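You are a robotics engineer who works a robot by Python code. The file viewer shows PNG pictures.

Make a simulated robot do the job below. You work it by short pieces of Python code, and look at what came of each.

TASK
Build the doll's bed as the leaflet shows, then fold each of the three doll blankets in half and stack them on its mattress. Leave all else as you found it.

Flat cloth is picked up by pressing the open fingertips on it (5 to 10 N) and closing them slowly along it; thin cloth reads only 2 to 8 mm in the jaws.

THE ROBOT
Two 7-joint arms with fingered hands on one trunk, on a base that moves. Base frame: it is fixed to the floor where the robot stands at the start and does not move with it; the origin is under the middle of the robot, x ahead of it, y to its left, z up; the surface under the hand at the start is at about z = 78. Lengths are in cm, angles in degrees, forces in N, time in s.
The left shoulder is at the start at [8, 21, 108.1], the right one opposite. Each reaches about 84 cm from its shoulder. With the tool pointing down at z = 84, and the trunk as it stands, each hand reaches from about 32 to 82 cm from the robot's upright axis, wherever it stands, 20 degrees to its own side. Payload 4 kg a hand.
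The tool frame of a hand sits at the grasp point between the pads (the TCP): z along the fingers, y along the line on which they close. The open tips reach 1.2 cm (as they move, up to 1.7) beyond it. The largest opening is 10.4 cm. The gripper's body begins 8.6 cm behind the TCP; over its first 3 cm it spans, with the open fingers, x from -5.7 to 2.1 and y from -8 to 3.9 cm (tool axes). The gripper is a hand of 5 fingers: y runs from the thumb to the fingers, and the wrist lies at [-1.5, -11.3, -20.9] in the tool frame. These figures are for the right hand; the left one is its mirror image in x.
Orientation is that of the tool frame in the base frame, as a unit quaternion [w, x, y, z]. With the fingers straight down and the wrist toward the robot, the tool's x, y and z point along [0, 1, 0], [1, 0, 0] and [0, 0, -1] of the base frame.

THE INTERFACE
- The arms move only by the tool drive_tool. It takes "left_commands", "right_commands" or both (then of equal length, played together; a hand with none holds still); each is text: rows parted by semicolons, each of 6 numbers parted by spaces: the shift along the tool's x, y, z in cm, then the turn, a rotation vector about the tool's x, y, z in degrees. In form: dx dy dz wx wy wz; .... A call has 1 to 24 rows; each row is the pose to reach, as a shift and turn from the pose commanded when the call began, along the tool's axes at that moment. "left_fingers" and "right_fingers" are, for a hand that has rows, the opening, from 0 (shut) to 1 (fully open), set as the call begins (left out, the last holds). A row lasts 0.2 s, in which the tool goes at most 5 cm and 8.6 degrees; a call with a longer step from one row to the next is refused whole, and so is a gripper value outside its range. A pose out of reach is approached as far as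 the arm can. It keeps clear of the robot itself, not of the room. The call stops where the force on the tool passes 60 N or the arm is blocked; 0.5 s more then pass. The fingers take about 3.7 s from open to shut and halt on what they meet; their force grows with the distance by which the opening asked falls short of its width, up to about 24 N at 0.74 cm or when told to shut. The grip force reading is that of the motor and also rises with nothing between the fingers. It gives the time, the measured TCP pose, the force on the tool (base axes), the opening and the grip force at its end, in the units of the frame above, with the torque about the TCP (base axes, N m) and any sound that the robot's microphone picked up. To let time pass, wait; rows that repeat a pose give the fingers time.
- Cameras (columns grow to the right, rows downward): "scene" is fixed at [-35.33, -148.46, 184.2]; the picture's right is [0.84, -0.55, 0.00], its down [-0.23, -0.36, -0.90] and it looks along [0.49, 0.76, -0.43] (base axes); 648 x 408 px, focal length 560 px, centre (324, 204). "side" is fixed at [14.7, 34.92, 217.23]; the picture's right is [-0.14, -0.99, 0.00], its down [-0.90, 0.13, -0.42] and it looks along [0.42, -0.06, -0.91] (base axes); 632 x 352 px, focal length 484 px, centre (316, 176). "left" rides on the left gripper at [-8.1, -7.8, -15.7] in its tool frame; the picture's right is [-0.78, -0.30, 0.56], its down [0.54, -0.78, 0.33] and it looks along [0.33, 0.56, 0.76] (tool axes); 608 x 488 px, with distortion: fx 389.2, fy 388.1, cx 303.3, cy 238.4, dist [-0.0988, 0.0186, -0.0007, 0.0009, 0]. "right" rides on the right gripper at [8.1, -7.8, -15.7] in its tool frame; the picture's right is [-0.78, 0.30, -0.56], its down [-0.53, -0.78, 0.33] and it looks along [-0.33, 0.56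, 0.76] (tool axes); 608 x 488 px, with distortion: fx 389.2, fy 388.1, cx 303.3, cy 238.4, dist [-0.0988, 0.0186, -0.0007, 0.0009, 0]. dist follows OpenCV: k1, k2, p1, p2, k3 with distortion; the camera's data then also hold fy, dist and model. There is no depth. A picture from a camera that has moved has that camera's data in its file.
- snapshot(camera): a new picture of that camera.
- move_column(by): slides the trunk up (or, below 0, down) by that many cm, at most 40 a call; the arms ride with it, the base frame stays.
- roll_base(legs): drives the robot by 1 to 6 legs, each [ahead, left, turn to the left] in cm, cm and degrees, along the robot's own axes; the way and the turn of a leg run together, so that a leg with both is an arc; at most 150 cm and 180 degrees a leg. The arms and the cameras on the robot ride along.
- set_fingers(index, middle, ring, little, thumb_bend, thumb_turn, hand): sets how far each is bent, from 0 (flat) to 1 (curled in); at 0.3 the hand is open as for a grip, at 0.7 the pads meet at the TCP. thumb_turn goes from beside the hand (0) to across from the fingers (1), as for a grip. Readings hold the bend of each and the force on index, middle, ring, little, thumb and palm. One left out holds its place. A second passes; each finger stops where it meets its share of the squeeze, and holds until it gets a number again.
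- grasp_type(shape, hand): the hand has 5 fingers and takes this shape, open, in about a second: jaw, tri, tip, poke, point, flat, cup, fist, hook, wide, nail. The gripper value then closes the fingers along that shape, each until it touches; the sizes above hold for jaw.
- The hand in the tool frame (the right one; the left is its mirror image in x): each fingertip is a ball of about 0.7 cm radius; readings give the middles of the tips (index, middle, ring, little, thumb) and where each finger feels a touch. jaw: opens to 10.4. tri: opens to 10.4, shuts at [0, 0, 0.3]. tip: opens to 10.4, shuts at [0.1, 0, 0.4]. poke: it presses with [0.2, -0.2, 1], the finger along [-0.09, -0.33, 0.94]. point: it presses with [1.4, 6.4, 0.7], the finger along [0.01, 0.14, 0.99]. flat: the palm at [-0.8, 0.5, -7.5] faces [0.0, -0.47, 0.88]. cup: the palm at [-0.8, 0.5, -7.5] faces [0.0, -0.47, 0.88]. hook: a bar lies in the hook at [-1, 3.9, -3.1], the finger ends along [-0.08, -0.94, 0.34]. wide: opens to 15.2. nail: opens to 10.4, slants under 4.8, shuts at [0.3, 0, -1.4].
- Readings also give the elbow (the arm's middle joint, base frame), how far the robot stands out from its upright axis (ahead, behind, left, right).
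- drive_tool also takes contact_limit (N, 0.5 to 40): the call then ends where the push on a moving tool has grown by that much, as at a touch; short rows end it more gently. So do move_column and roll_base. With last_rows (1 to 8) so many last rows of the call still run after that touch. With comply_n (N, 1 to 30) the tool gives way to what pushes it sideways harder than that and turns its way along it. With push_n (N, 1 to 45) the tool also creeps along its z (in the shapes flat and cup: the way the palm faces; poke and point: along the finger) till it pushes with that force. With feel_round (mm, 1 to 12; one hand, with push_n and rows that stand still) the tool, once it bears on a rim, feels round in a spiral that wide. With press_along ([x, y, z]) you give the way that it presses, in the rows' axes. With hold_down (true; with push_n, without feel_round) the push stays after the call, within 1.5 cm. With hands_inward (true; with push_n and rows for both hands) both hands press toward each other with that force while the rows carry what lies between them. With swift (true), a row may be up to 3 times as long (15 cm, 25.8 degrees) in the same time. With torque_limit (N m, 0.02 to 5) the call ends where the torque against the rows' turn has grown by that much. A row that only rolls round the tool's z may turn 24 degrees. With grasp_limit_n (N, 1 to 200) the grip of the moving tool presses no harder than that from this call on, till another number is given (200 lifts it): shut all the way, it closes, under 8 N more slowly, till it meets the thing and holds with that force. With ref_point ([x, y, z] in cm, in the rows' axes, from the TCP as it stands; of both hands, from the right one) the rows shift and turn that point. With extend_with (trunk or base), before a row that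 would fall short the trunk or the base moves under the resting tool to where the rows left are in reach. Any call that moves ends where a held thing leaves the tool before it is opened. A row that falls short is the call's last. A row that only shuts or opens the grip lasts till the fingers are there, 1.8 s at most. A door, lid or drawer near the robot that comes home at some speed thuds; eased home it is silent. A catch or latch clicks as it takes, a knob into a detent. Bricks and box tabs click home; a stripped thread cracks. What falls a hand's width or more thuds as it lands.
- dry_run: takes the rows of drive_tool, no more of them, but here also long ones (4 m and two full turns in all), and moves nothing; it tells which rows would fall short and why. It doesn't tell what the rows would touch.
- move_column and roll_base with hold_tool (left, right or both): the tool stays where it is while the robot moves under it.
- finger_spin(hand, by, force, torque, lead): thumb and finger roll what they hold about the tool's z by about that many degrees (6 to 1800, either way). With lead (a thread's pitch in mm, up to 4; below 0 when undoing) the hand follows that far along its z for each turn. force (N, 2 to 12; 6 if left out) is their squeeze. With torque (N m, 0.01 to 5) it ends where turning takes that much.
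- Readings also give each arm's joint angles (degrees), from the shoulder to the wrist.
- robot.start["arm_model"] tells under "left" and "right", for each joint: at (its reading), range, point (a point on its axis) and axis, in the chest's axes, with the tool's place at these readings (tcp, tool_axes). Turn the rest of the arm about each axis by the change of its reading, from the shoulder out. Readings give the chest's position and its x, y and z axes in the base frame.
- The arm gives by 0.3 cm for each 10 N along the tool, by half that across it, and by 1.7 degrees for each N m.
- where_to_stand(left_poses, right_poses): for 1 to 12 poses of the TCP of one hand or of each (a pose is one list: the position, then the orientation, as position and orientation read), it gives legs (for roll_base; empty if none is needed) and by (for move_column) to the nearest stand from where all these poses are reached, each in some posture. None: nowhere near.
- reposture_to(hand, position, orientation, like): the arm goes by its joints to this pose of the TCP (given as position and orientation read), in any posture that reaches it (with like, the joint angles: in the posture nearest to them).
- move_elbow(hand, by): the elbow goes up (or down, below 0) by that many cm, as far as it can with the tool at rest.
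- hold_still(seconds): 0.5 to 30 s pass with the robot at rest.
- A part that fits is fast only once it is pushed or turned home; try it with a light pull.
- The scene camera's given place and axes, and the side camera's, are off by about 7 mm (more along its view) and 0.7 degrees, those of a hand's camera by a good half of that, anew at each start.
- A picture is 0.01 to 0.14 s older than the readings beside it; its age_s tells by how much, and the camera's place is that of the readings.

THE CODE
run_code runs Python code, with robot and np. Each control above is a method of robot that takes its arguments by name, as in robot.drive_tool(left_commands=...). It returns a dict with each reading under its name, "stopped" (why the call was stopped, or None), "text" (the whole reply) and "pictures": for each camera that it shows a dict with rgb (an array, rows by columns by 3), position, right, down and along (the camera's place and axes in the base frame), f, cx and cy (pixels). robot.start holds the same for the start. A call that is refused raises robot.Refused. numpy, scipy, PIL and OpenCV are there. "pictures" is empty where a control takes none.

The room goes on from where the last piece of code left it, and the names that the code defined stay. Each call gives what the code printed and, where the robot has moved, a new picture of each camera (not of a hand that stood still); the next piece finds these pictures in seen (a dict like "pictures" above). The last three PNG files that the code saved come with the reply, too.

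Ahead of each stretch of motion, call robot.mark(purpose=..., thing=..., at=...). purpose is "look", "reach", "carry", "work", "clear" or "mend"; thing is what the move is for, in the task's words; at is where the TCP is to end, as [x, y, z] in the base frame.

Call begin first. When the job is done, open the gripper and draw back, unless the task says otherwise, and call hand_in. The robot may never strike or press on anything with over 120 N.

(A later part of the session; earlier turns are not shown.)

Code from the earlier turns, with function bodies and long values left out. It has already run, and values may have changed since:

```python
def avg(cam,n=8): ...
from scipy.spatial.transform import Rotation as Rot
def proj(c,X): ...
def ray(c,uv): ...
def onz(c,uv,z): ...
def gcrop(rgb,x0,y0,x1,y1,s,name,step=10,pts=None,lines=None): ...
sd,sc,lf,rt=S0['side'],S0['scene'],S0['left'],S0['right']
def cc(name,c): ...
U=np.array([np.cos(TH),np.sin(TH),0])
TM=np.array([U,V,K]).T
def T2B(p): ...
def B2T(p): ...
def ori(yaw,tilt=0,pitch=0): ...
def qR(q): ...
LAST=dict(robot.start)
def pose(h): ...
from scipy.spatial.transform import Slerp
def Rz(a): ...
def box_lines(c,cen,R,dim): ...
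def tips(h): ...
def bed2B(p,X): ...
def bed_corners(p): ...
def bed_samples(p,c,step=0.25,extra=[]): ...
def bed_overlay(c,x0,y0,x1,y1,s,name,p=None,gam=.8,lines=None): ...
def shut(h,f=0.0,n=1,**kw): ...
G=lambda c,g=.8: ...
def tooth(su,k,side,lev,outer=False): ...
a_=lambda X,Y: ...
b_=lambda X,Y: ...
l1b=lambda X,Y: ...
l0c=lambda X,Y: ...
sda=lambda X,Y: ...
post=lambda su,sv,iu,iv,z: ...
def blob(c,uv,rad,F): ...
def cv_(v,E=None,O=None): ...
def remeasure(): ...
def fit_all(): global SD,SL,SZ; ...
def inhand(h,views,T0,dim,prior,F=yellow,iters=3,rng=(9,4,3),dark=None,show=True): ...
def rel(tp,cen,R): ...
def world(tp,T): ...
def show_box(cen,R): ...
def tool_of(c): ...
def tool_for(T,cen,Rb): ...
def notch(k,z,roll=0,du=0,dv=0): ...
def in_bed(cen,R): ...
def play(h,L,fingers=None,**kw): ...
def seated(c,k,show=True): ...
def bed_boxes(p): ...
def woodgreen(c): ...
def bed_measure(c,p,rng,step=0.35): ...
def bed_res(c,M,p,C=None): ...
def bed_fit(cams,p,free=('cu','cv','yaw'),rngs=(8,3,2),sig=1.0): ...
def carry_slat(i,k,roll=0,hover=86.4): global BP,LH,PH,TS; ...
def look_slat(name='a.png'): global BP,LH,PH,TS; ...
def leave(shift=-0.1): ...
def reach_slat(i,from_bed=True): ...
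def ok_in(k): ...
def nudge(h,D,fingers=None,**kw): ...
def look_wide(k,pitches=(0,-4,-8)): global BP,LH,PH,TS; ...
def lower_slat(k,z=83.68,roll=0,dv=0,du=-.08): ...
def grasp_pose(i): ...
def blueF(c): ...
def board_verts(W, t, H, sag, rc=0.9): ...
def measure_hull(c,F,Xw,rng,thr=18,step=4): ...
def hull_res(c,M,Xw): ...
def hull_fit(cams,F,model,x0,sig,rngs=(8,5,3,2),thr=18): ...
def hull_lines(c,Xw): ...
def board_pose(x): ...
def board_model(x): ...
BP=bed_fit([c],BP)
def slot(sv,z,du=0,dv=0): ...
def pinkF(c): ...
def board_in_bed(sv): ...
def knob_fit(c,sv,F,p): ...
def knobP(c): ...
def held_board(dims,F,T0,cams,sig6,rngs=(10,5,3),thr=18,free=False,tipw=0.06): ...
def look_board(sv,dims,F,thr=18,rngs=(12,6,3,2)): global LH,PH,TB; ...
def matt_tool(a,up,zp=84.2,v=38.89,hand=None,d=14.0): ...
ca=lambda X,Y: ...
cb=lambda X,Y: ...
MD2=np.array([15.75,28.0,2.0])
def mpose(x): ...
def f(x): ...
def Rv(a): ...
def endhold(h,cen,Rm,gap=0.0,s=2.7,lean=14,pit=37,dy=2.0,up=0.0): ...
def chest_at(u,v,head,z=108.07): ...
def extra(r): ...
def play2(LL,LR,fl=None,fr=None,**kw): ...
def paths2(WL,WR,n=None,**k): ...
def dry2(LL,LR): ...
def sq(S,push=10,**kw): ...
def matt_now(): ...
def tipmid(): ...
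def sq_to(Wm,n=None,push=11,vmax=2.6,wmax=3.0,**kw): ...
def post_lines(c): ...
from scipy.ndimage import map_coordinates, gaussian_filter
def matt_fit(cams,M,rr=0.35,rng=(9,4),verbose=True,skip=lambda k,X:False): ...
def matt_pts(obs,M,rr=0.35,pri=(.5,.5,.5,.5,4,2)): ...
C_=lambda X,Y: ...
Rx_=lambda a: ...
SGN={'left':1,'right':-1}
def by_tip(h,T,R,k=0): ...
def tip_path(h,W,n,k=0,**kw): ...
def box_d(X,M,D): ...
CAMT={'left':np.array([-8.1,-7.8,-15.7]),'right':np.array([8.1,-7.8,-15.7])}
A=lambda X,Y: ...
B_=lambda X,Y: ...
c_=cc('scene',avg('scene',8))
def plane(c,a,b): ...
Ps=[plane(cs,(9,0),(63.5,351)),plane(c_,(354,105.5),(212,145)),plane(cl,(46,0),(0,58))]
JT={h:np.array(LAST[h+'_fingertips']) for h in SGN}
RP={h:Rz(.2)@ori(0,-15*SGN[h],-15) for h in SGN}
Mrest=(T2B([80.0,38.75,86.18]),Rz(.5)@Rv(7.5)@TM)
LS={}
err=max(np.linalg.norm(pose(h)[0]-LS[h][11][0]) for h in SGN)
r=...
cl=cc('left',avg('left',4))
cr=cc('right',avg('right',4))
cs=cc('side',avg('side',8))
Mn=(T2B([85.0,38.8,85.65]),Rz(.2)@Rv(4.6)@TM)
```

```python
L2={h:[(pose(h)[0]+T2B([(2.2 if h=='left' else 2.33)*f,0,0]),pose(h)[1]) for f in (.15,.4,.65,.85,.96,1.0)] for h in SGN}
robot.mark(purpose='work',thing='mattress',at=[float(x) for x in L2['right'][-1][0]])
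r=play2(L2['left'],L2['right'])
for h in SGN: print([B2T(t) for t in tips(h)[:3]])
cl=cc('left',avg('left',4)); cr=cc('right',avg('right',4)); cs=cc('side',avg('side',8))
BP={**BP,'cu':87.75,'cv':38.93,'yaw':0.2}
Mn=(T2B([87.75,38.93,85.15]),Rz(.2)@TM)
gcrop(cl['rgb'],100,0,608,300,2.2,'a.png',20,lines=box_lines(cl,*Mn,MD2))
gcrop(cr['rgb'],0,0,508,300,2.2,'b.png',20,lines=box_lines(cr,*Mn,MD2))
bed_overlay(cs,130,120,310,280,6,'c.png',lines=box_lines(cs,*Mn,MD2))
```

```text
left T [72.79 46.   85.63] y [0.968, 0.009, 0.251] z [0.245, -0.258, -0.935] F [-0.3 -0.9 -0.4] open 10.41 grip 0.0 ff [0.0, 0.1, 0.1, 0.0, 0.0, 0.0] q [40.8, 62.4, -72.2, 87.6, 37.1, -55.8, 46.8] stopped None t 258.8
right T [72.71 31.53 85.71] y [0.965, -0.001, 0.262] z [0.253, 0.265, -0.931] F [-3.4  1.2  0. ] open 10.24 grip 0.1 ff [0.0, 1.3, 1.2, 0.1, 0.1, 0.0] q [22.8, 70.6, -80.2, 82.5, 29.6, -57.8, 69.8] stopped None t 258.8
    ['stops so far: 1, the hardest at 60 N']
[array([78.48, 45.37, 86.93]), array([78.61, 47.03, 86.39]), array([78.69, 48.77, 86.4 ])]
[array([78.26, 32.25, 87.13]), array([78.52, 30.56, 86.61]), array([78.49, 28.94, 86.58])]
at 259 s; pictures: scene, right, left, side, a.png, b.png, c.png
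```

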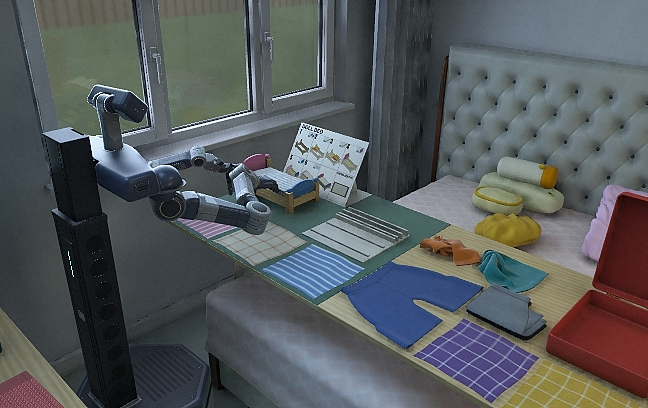

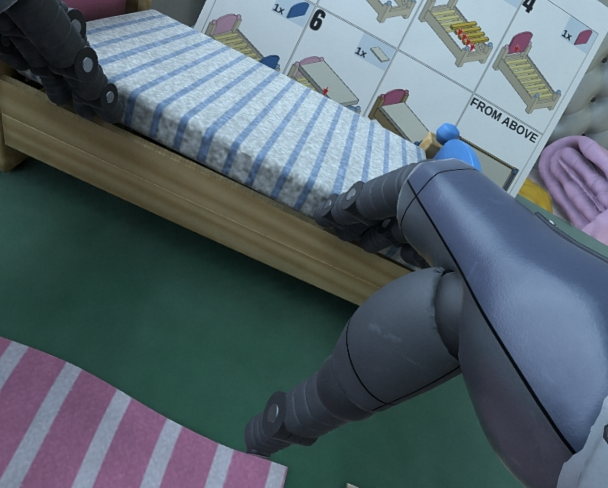

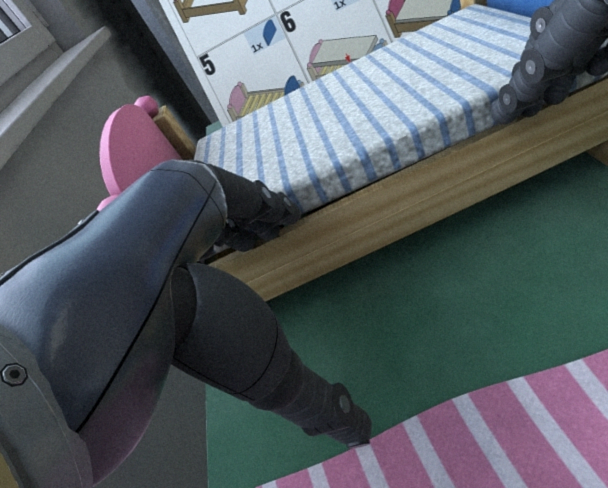

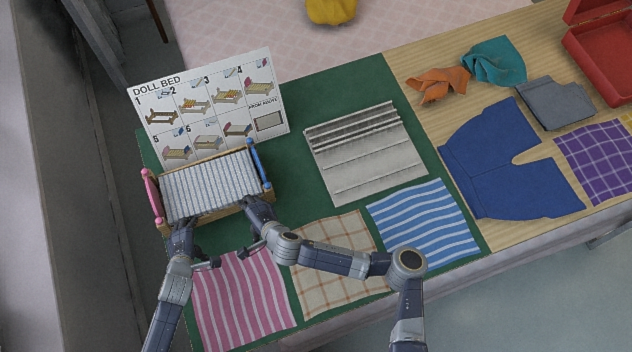

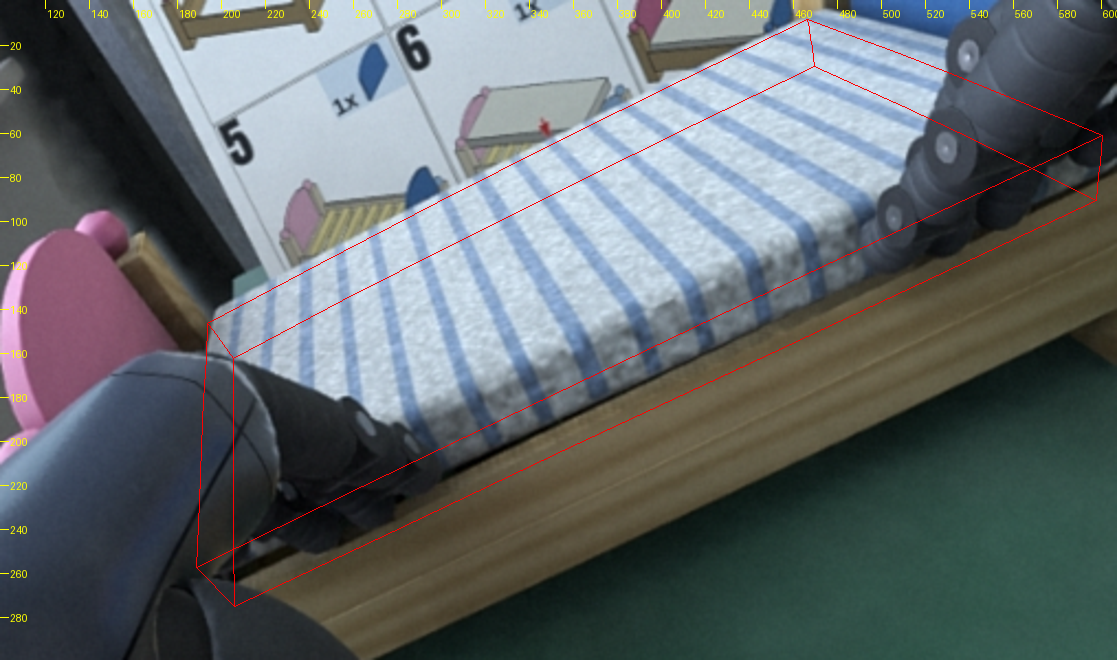

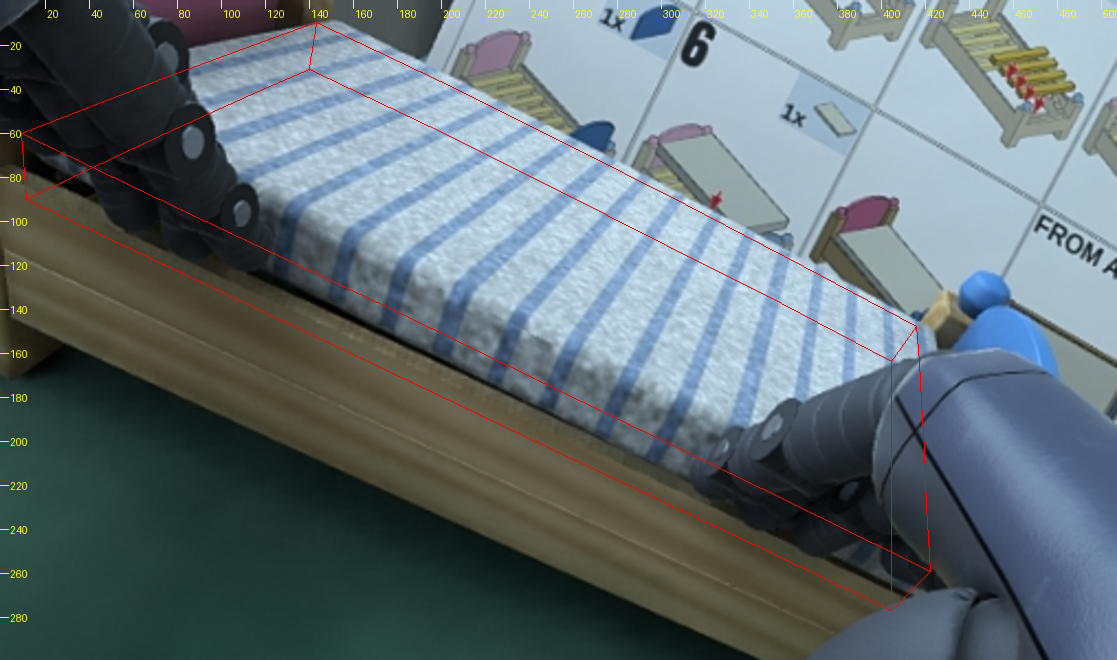

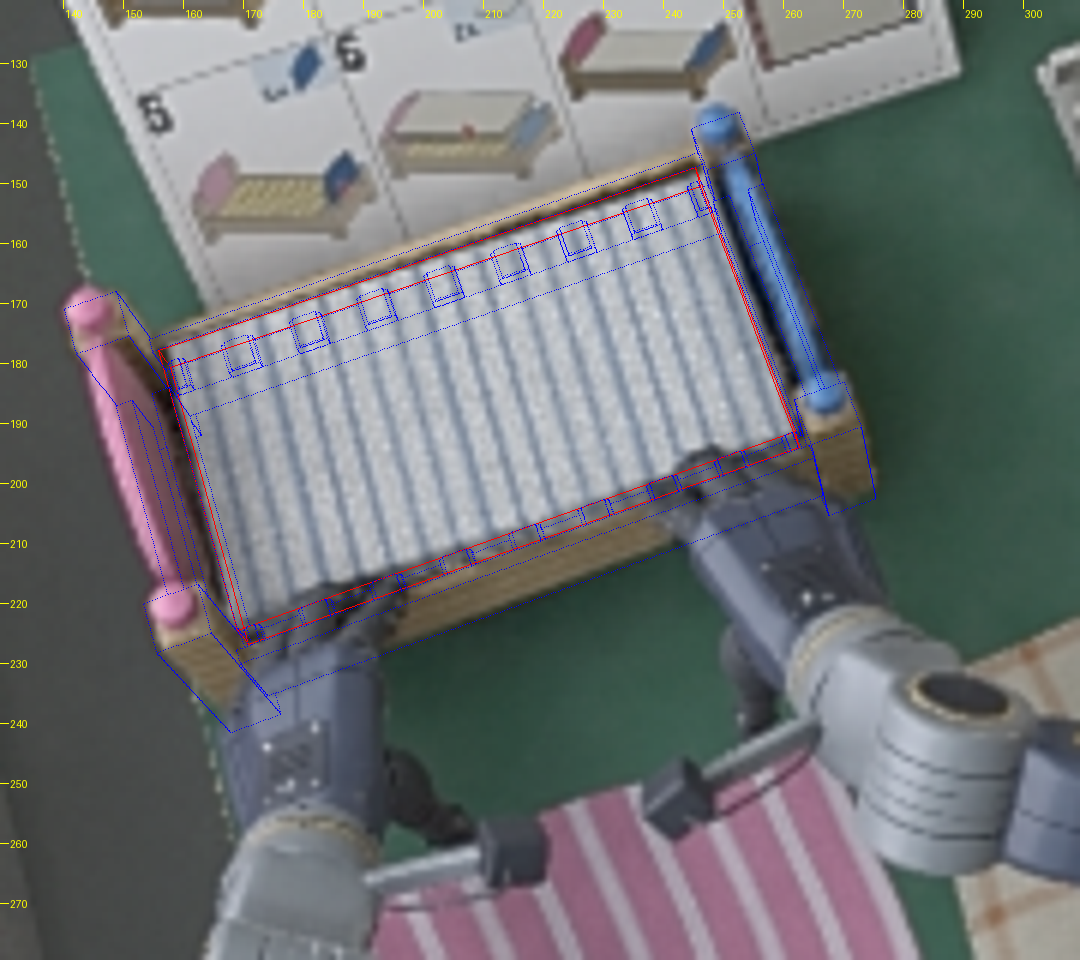

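```python
gm=lambda c,g=.75:(255*(c['rgb']/255.)**g).astype(np.uint8)
cs=cc('side',avg('side',24)); cl=cc('left',avg('left',10)); cr=cc('right',avg('right',10))
gcrop(gm(cs),225,130,285,210,14,'a.png',10)
gcrop(gm(cr),380,100,490,190,10,'b.png',10)
gcrop(gm(cl),420,0,560,70,8,'c.png',10)
```

```text
at 259 s; pictures: a.png, b.png, c.png
```

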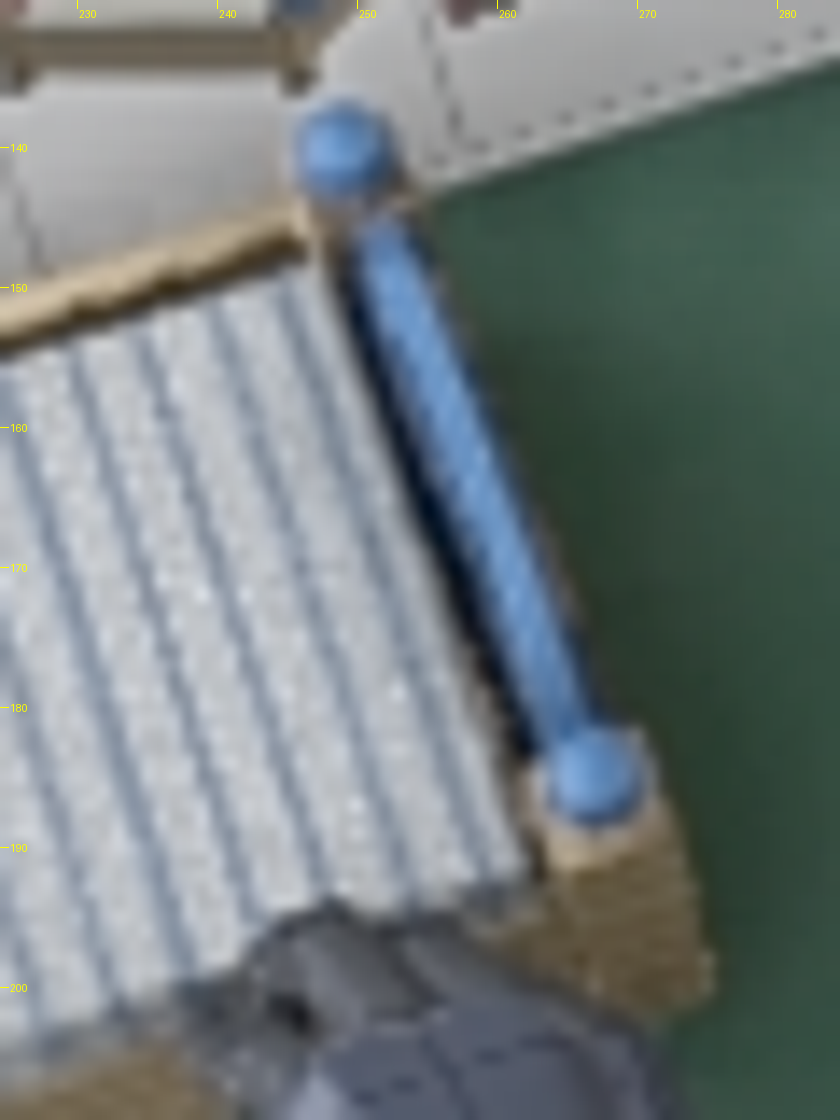

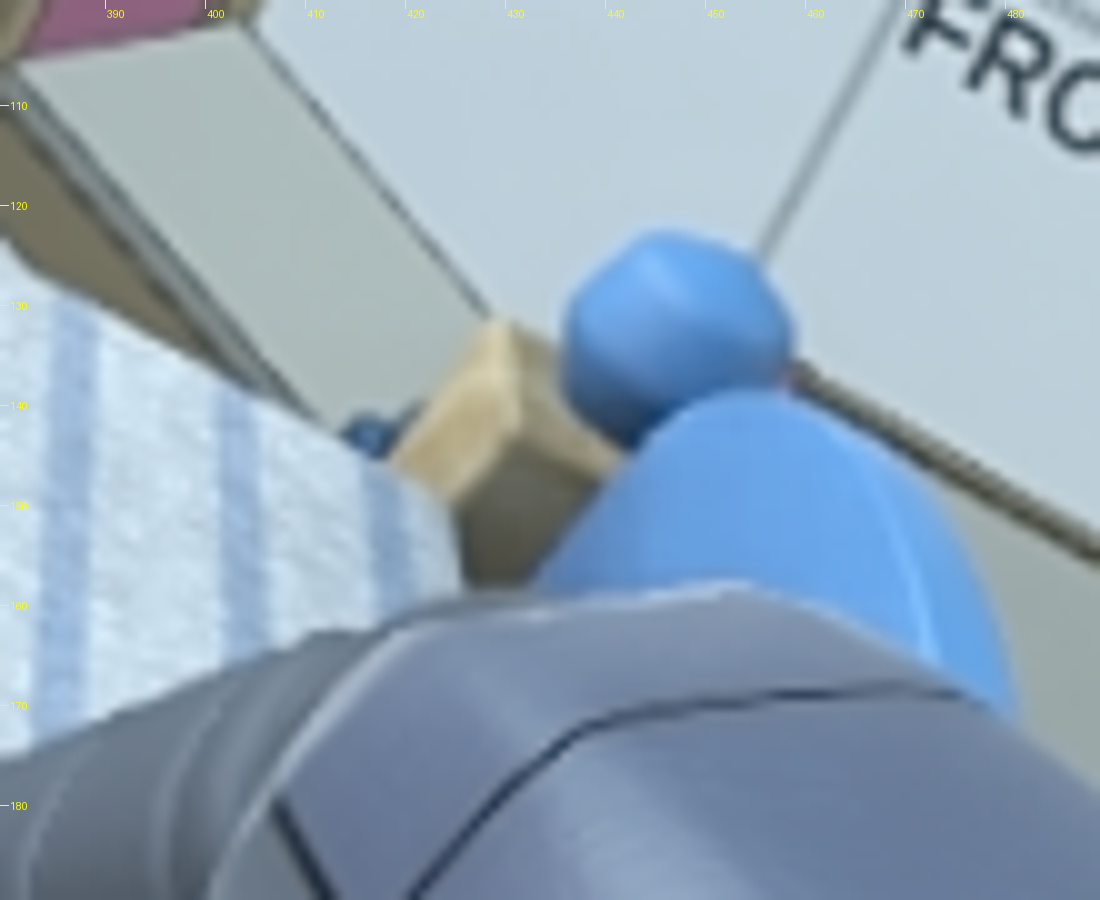

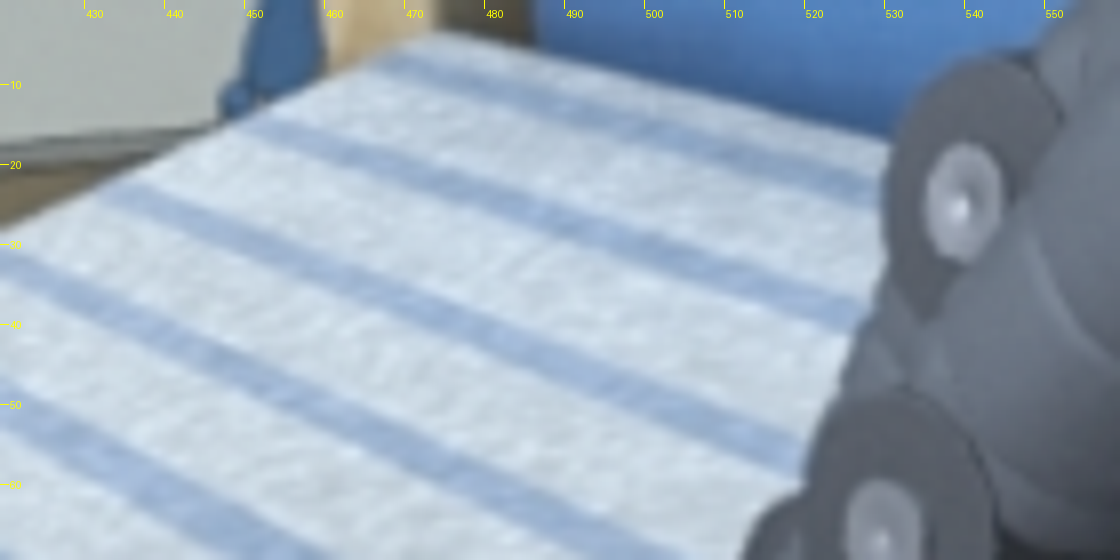

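```python
from scipy.ndimage import zoom
def knob(c,X,col,rad=1.0):
    uv=proj(c,X)[0]; d=np.linalg.norm(X-c['position']); rp=c['f']*rad/d; im=c['rgb'].astype(float)
    ch=(im[...,2]-im[...,0]) if col=='b' else (im[...,0]+im[...,2])/2-im[...,1]
    best=None; th=np.linspace(0,2*np.pi,40,endpoint=False)
    for dx in np.arange(-3.5,3.51,.1):
        for dy in np.arange(-3.5,3.51,.1):
            f=lambda r_:map_coordinates(ch,[uv[1]+dy+r_*np.sin(th),uv[0]+dx+r_*np.cos(th)],order=1)
            s=np.sort(f(rp-.9)-f(rp+.9))[6:].sum()
            if best is None or s>best[0]: best=(s,uv+[dx,dy])
    return best[1]
def bed_knobs(c,p):
    P=[];Q=[]
    for su in(-1,1):
        for sv in(-1,1):
            z=p['zkp'] if sv>0 else p['zkb']; loc=np.array([su*p['a'],sv*p['b'],z]); X=bed2B(p,loc); uv=knob(c,X,'p' if sv>0 else 'b')
            P.append(loc[:2]); Q.append(B2T(np.array(onz(c,uv,z)).reshape(-1))[:2])
    P=np.array(P);Q=np.array(Q); m=Q.mean(0); q=Q-m; a=np.degrees(np.arctan2((P[:,0]*q[:,1]-P[:,1]*q[:,0]).sum(),(P*q).sum())); print(Q.round(2).tolist(),m.round(2),round(a,2)); return m,a
m,a=bed_knobs(cs,BP)
print('start picture'); bed_knobs(cc('side',sd),{**BP,'cu':87.55,'cv':38.6,'yaw':-.25})
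BP3={**BP,'cu':m[0],'cv':m[1],'yaw':a}
Mn=(T2B([87.5,38.75,85.7]),Rz(.1)@Rv(4.2)@TM)
bed_overlay(cs,135,125,285,245,8,'c.png',p=BP3,lines=box_lines(cs,*Mn,MD2))
bed_overlay(cl,90,0,608,300,2.2,'a.png',p=BP3,lines=box_lines(cl,*Mn,MD2))
bed_overlay(cr,0,0,518,300,2.2,'b.png',p=BP3,lines=box_lines(cr,*Mn,MD2))
```

```text
[[80.37, 23.06], [79.82, 54.52], [96.42, 23.29], [96.1, 54.74]] [88.18 38.9 ] 0.79
start picture
[[79.26, 22.97], [79.45, 54.38], [95.46, 22.88], [95.79, 54.28]] [87.49 38.63] -0.45
at 259 s; pictures: c.png, a.png, b.png
```

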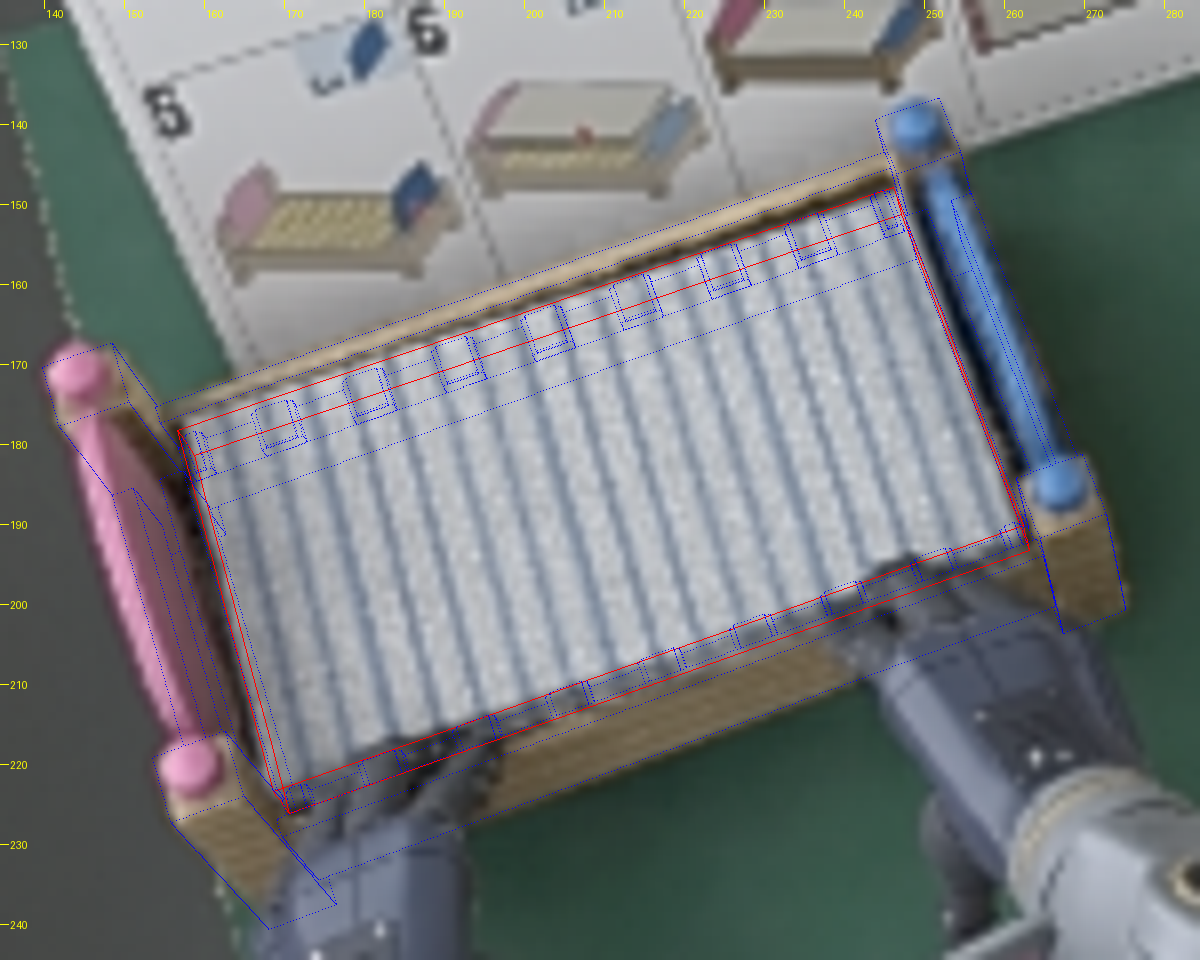

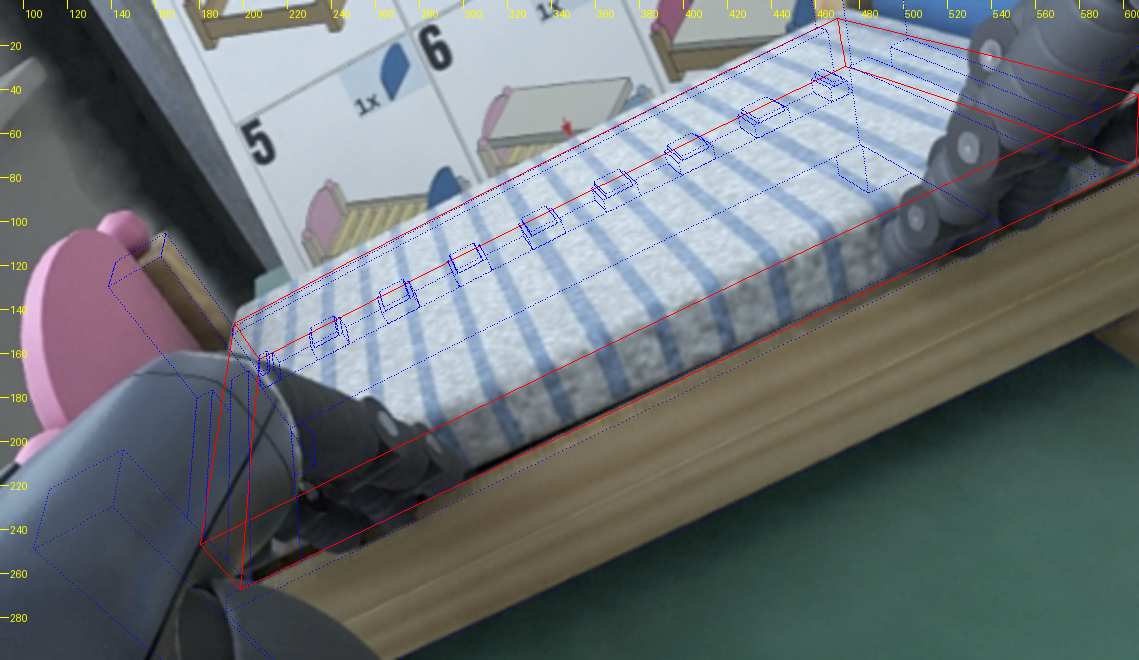

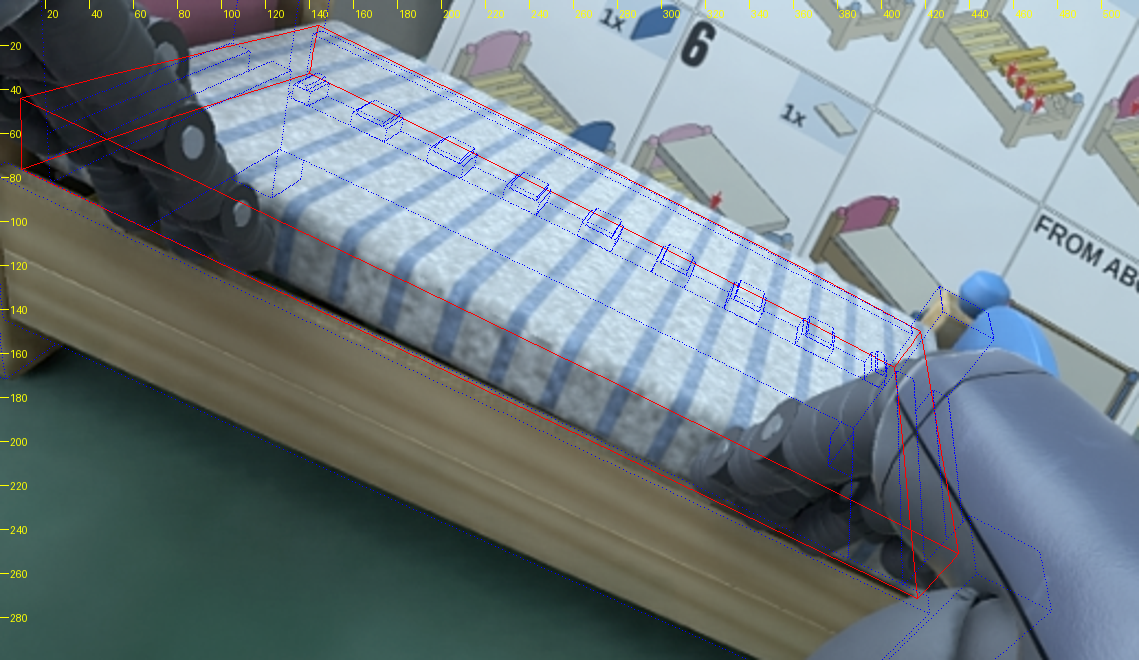

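```python
BP=BP3
JT={h:np.array(LAST[h+'_fingertips']) for h in SGN}
LS={}
for h,sg in SGN.items():
    p0,R0=pose(h); t0=B2T(tips(h)[1]); v1=37.7+sg*8.25
    W=[([t0[0]-.8,t0[1],87.2],R0),([t0[0]-.3,t0[1]-.2,89.6],R0),([85.8,v1,89.6],R0),([87.0,v1,88.2],R0)]
    LS[h]=tip_path(h,W,12,k=1,vmax=1.6,blend=.05)
    print([B2T(p+R@JT[h][1]).tolist() for p,R in LS[h]])
robot.mark(purpose='mend',thing='mattress',at=[float(x) for x in LS['right'][-1][0]])
r=play2(LS['left'],LS['right'])
r=play2([pose('left')]*4,[pose('right')]*4,push_n=4)
for h in SGN: print([B2T(t) for t in tips(h)[:3]])
cs=cc('side',avg('side',16)); gcrop(gm(cs),135,125,285,245,8,'c.png',10)
```

```text
[[78.24864910576379, 47.02566328178419, 86.7641104856291], [77.91907225551272, 46.98939151588563, 87.62495981788165], [78.16253605090333, 46.88541544219925, 88.88570327733699], [78.89095095256076, 46.75884869958028, 89.58728506064716], [80.1770670053188, 46.60767172998888, 89.59999999999998], [81.47347697246025, 46.45604051071749, 89.59999999999998], [82.76988693960168, 46.30440929144615, 89.59999999999998], [84.0662969067431, 46.152778072174776, 89.59999999999998], [85.35342156854306, 46.00429684982284, 89.5794125326807], [86.27623000848799, 45.95059123483293, 89.03850092409357], [86.7876384954852, 45.950000191365184, 88.44775317978747], [87.0, 45.95000000000001, 88.2]]
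[[78.11859424651533, 30.561778020589315, 86.92113584566943], [77.84454408180744, 30.516458775942816, 87.75258748423934], [78.1057950556125, 30.411171093763507, 89.01178446848098], [78.92248948685854, 30.278689974747707, 89.59724223435715], [80.21068976828705, 30.123340695408416, 89.59999999999997], [81.50112156273005, 29.96788318708879, 89.59999999999997], [82.79155335717303, 29.81242567876921, 89.59999999999997], [84.081985151616, 29.656968170449595, 89.59999999999997], [85.36619104531805, 29.503687798156886, 89.58617941983499], [86.28028256316253, 29.450253394222422, 89.03721638653072], [86.78853152594144, 29.45000000000001, 88.44671321973495], [87.00000000000001, 29.45000000000001, 88.2]]
left T [81.21 44.94 87.43] y [0.967, 0.009, 0.253] z [0.247, -0.257, -0.934] F [-0.8 -2.1  0. ] open 10.41 grip 0.0 ff [0.0, 0.1, 0.0, 0.0, 0.0, 0.0] q [27.7, 71.2, -68.0, 64.5, 45.8, -49.2, 39.5] stopped None t 262.1
right T [81.28 30.38 87.28] y [0.966, -0.002, 0.26] z [0.252, 0.263, -0.931] F [ 0.2 -0.   1.3] open 10.29 grip 0.1 ff [0.1, 0.0, 0.0, 0.0, 0.1, 0.0] q [14.9, 75.9, -75.1, 59.7, 40.7, -48.2, 55.5] stopped None t 262.1
    ['stops so far: 1, the hardest at 60 N']
left T [81.42 44.79 87.  ] y [0.966, 0.004, 0.259] z [0.251, -0.258, -0.933] F [-3.  -0.3  1.7] open 10.41 grip 0.0 ff [0.1, 1.9, 0.4, 0.1, 0.0, 0.0] q [27.3, 70.7, -68.0, 63.8, 45.5, -48.1, 38.9] stopped None t 263.4
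right T [81.29 30.47 87.1 ] y [0.965, 0.001, 0.261] z [0.251, 0.264, -0.931] F [0.  1.  1.9] open 10.29 grip 0.0 ff [0.1, 0.1, 0.0, 0.0, 0.1, 0.1] q [14.7, 75.7, -75.1, 59.4, 40.5, -48.0, 55.6] stopped None t 263.4
    ['stops so far: 1, the hardest at 60 N']
[array([87.1 , 44.14, 88.34]), array([87.41, 45.72, 87.82]), array([87.33, 47.54, 87.82])]
[array([86.83, 31.2 , 88.51]), array([87.33, 29.53, 87.94]), array([87.13, 27.78, 87.95])]
at 263 s; pictures: scene, right, left, side, c.png
```

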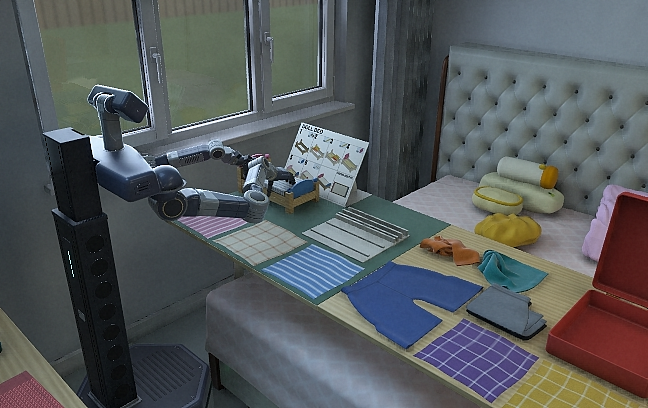

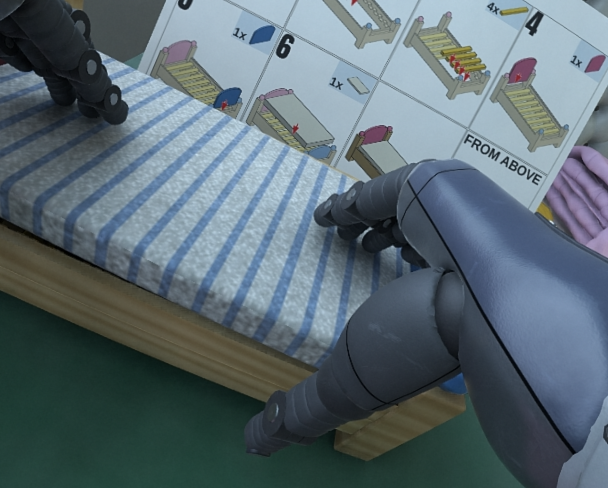

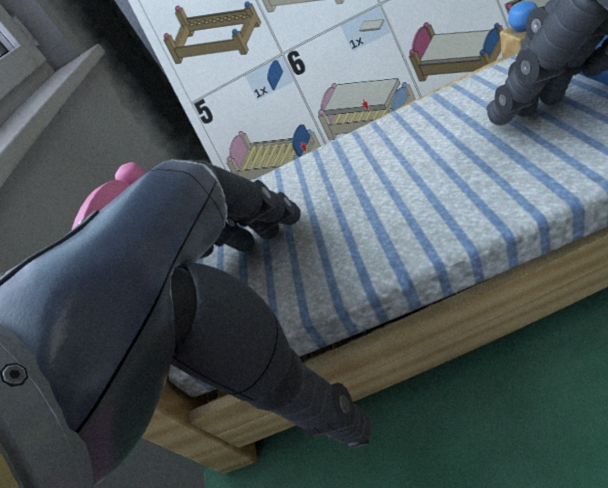

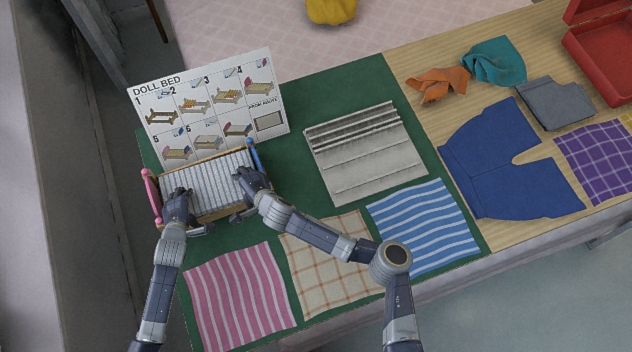

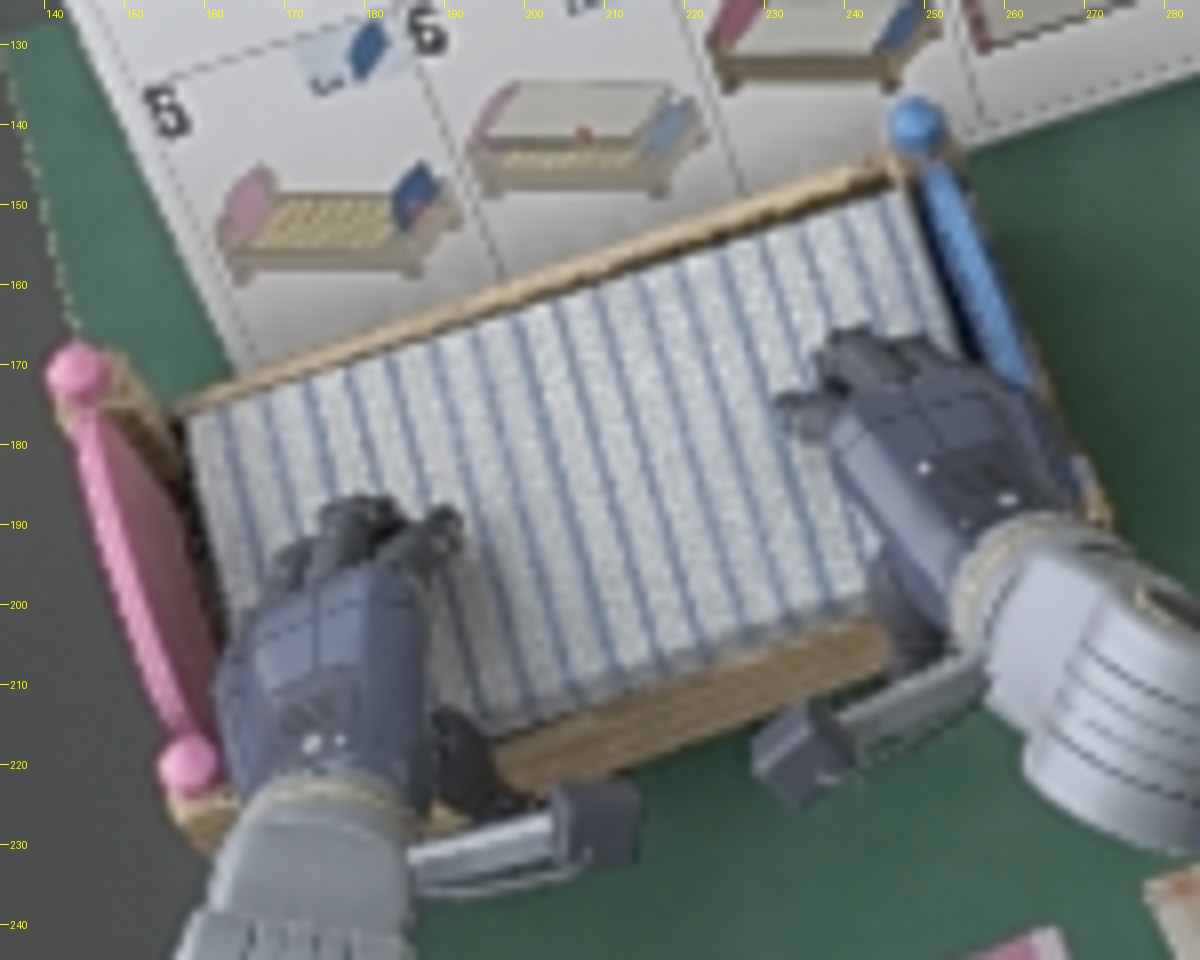

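```python
def two(DL,DR,**kw):
    (pl,Rl),(pr,Rr)=pose('left'),pose('right')
    return play2([(pl+T2B(d),Rl) for d in DL],[(pr+T2B(d),Rr) for d in DR],**kw)
f=np.array([0,0,0,.15,.4,.7,.9,1.0])[:,None]
r=two(f*[-.3,.7,0],f*[-.15,.7,0],push_n=5)
for h in SGN: print([B2T(t) for t in tips(h)[:3]])
cs=cc('side',avg('side',20)); gcrop(gm(cs),135,125,285,245,8,'c.png',10); cl=cc('left',avg('left',6)); gcrop(gm(cl),440,0,600,100,6,'a.png',10); m,a=bed_knobs(cs,BP)
```

```text
left T [81.26 45.01 86.85] y [0.962, -0.006, 0.273] z [0.262, -0.26, -0.929] F [-1.1 -2.8  6.3] open 10.41 grip 0.1 ff [0.1, 6.3, 0.8, 0.1, 0.1, 0.0] q [28.2, 69.9, -68.1, 64.5, 45.3, -47.0, 38.1] stopped None t 265.5
right T [81.31 31.14 86.82] y [0.963, -0.003, 0.271] z [0.262, 0.262, -0.929] F [ 2.2 -1.   3.6] open 10.29 grip 0.0 ff [0.0, 2.7, 1.6, 0.1, 0.0, 0.0] q [13.5, 75.2, -75.1, 58.8, 38.6, -47.7, 56.9] stopped None t 265.5
    ['stops so far: 1, the hardest at 60 N']
[array([86.92, 44.3 , 88.28]), array([87.36, 45.86, 87.91]), array([87.22, 47.53, 87.8 ])]
[array([86.84, 31.85, 88.29]), array([87.21, 30.1 , 87.94]), array([87.2 , 28.39, 87.69])]
[[80.33, 22.92], [79.8, 54.56], [96.48, 23.32], [96.1, 54.74]] [88.18 38.88] 0.87
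at 265 s; pictures: scene, right, side, c.png, a.png
```

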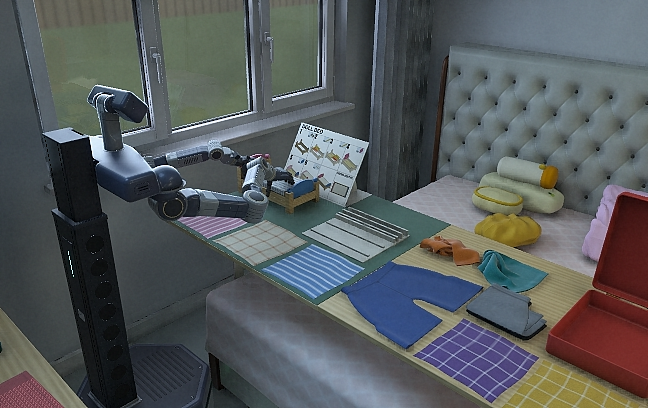

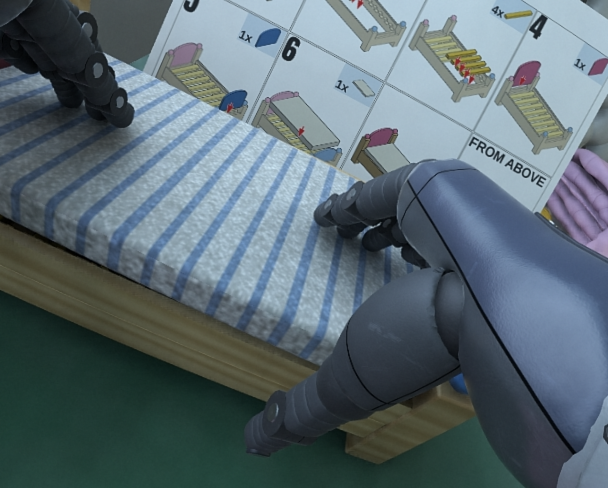

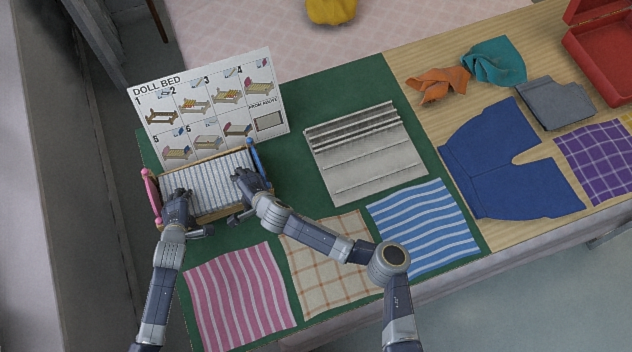

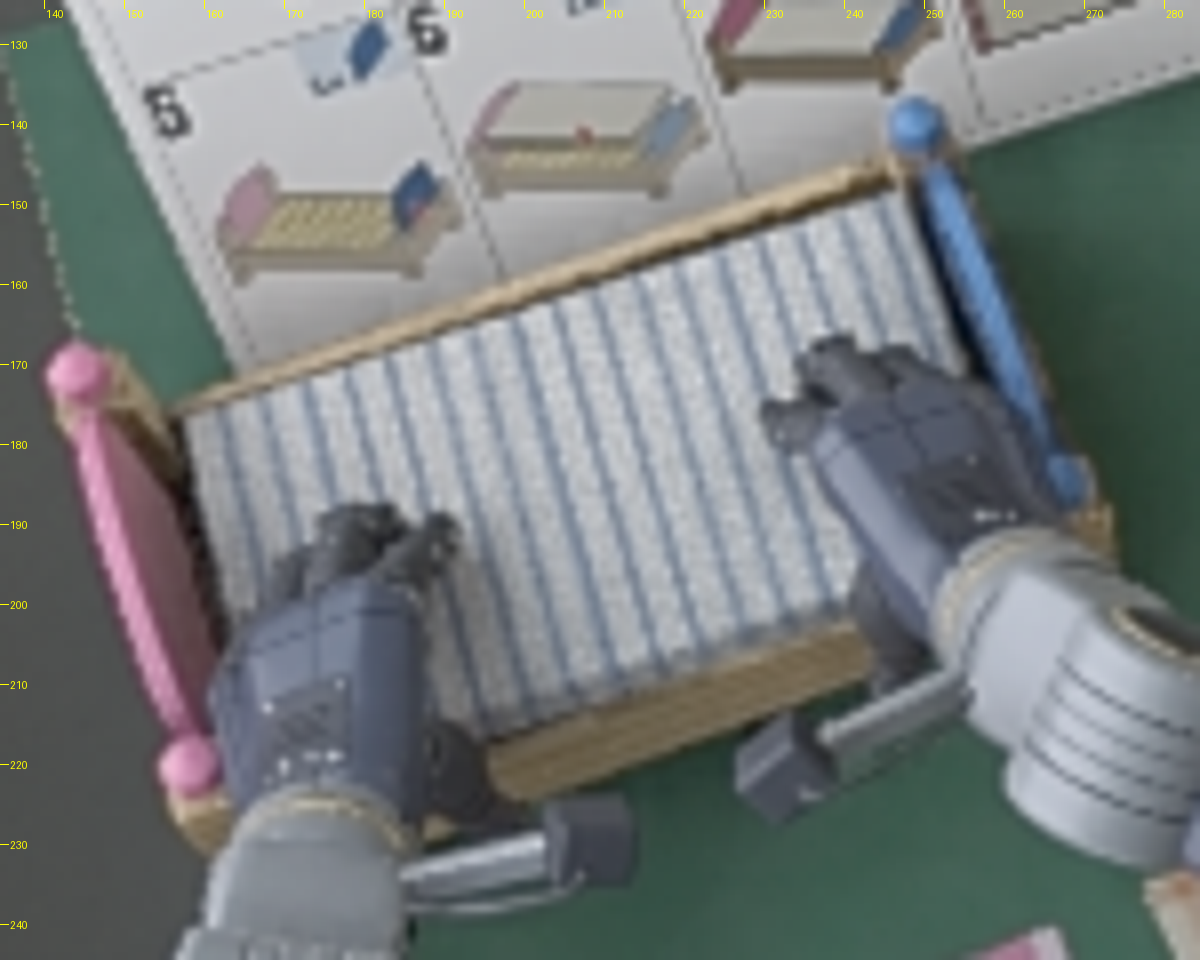

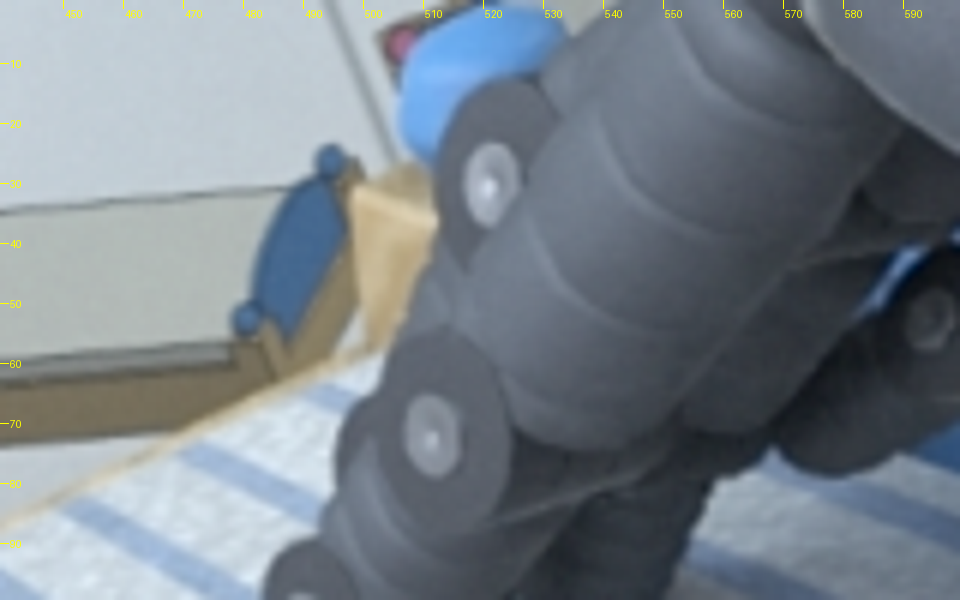

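```python
f=np.array([.12,.35,.6,.82,.95,1.0])[:,None]
r=two(f*[-.35,.85,0.03],f*[-.1,.7,0])
for h in SGN: print([B2T(t) for t in tips(h)[:3]])
cs=cc('side',avg('side',20)); gcrop(gm(cs),135,125,285,245,8,'c.png',10); m,a=bed_knobs(cs,BP)
```

```text
left T [80.85 45.88 86.97] y [0.961, -0.006, 0.276] z [0.265, -0.26, -0.929] F [-0.4 -3.9  7.9] open 10.38 grip 0.1 ff [0.1, 6.9, 0.7, 0.0, 0.1, 0.0] q [29.8, 69.4, -67.9, 65.8, 45.8, -47.3, 37.1] stopped None t 267.2
right T [81.23 31.83 86.91] y [0.962, -0.001, 0.273] z [0.263, 0.261, -0.929] F [ 1.  -1.8  4. ] open 10.29 grip 0.0 ff [0.0, 4.7, 0.0, 0.0, 0.2, 0.1] q [12.6, 75.3, -74.9, 58.5, 38.0, -47.9, 57.7] stopped None t 267.2
    ['stops so far: 1, the hardest at 60 N']
[array([86.49, 45.17, 88.41]), array([86.74, 46.8 , 87.92]), array([86.78, 48.47, 87.73])]
[array([86.76, 32.54, 88.39]), array([87.11, 30.88, 87.81]), array([87.12, 29.22, 87.87])]
[[80.36, 23.0], [79.83, 54.72], [96.48, 23.32], [96.1, 54.74]] [88.2  38.95] 0.78
at 267 s; pictures: scene, right, left, side, c.png
```

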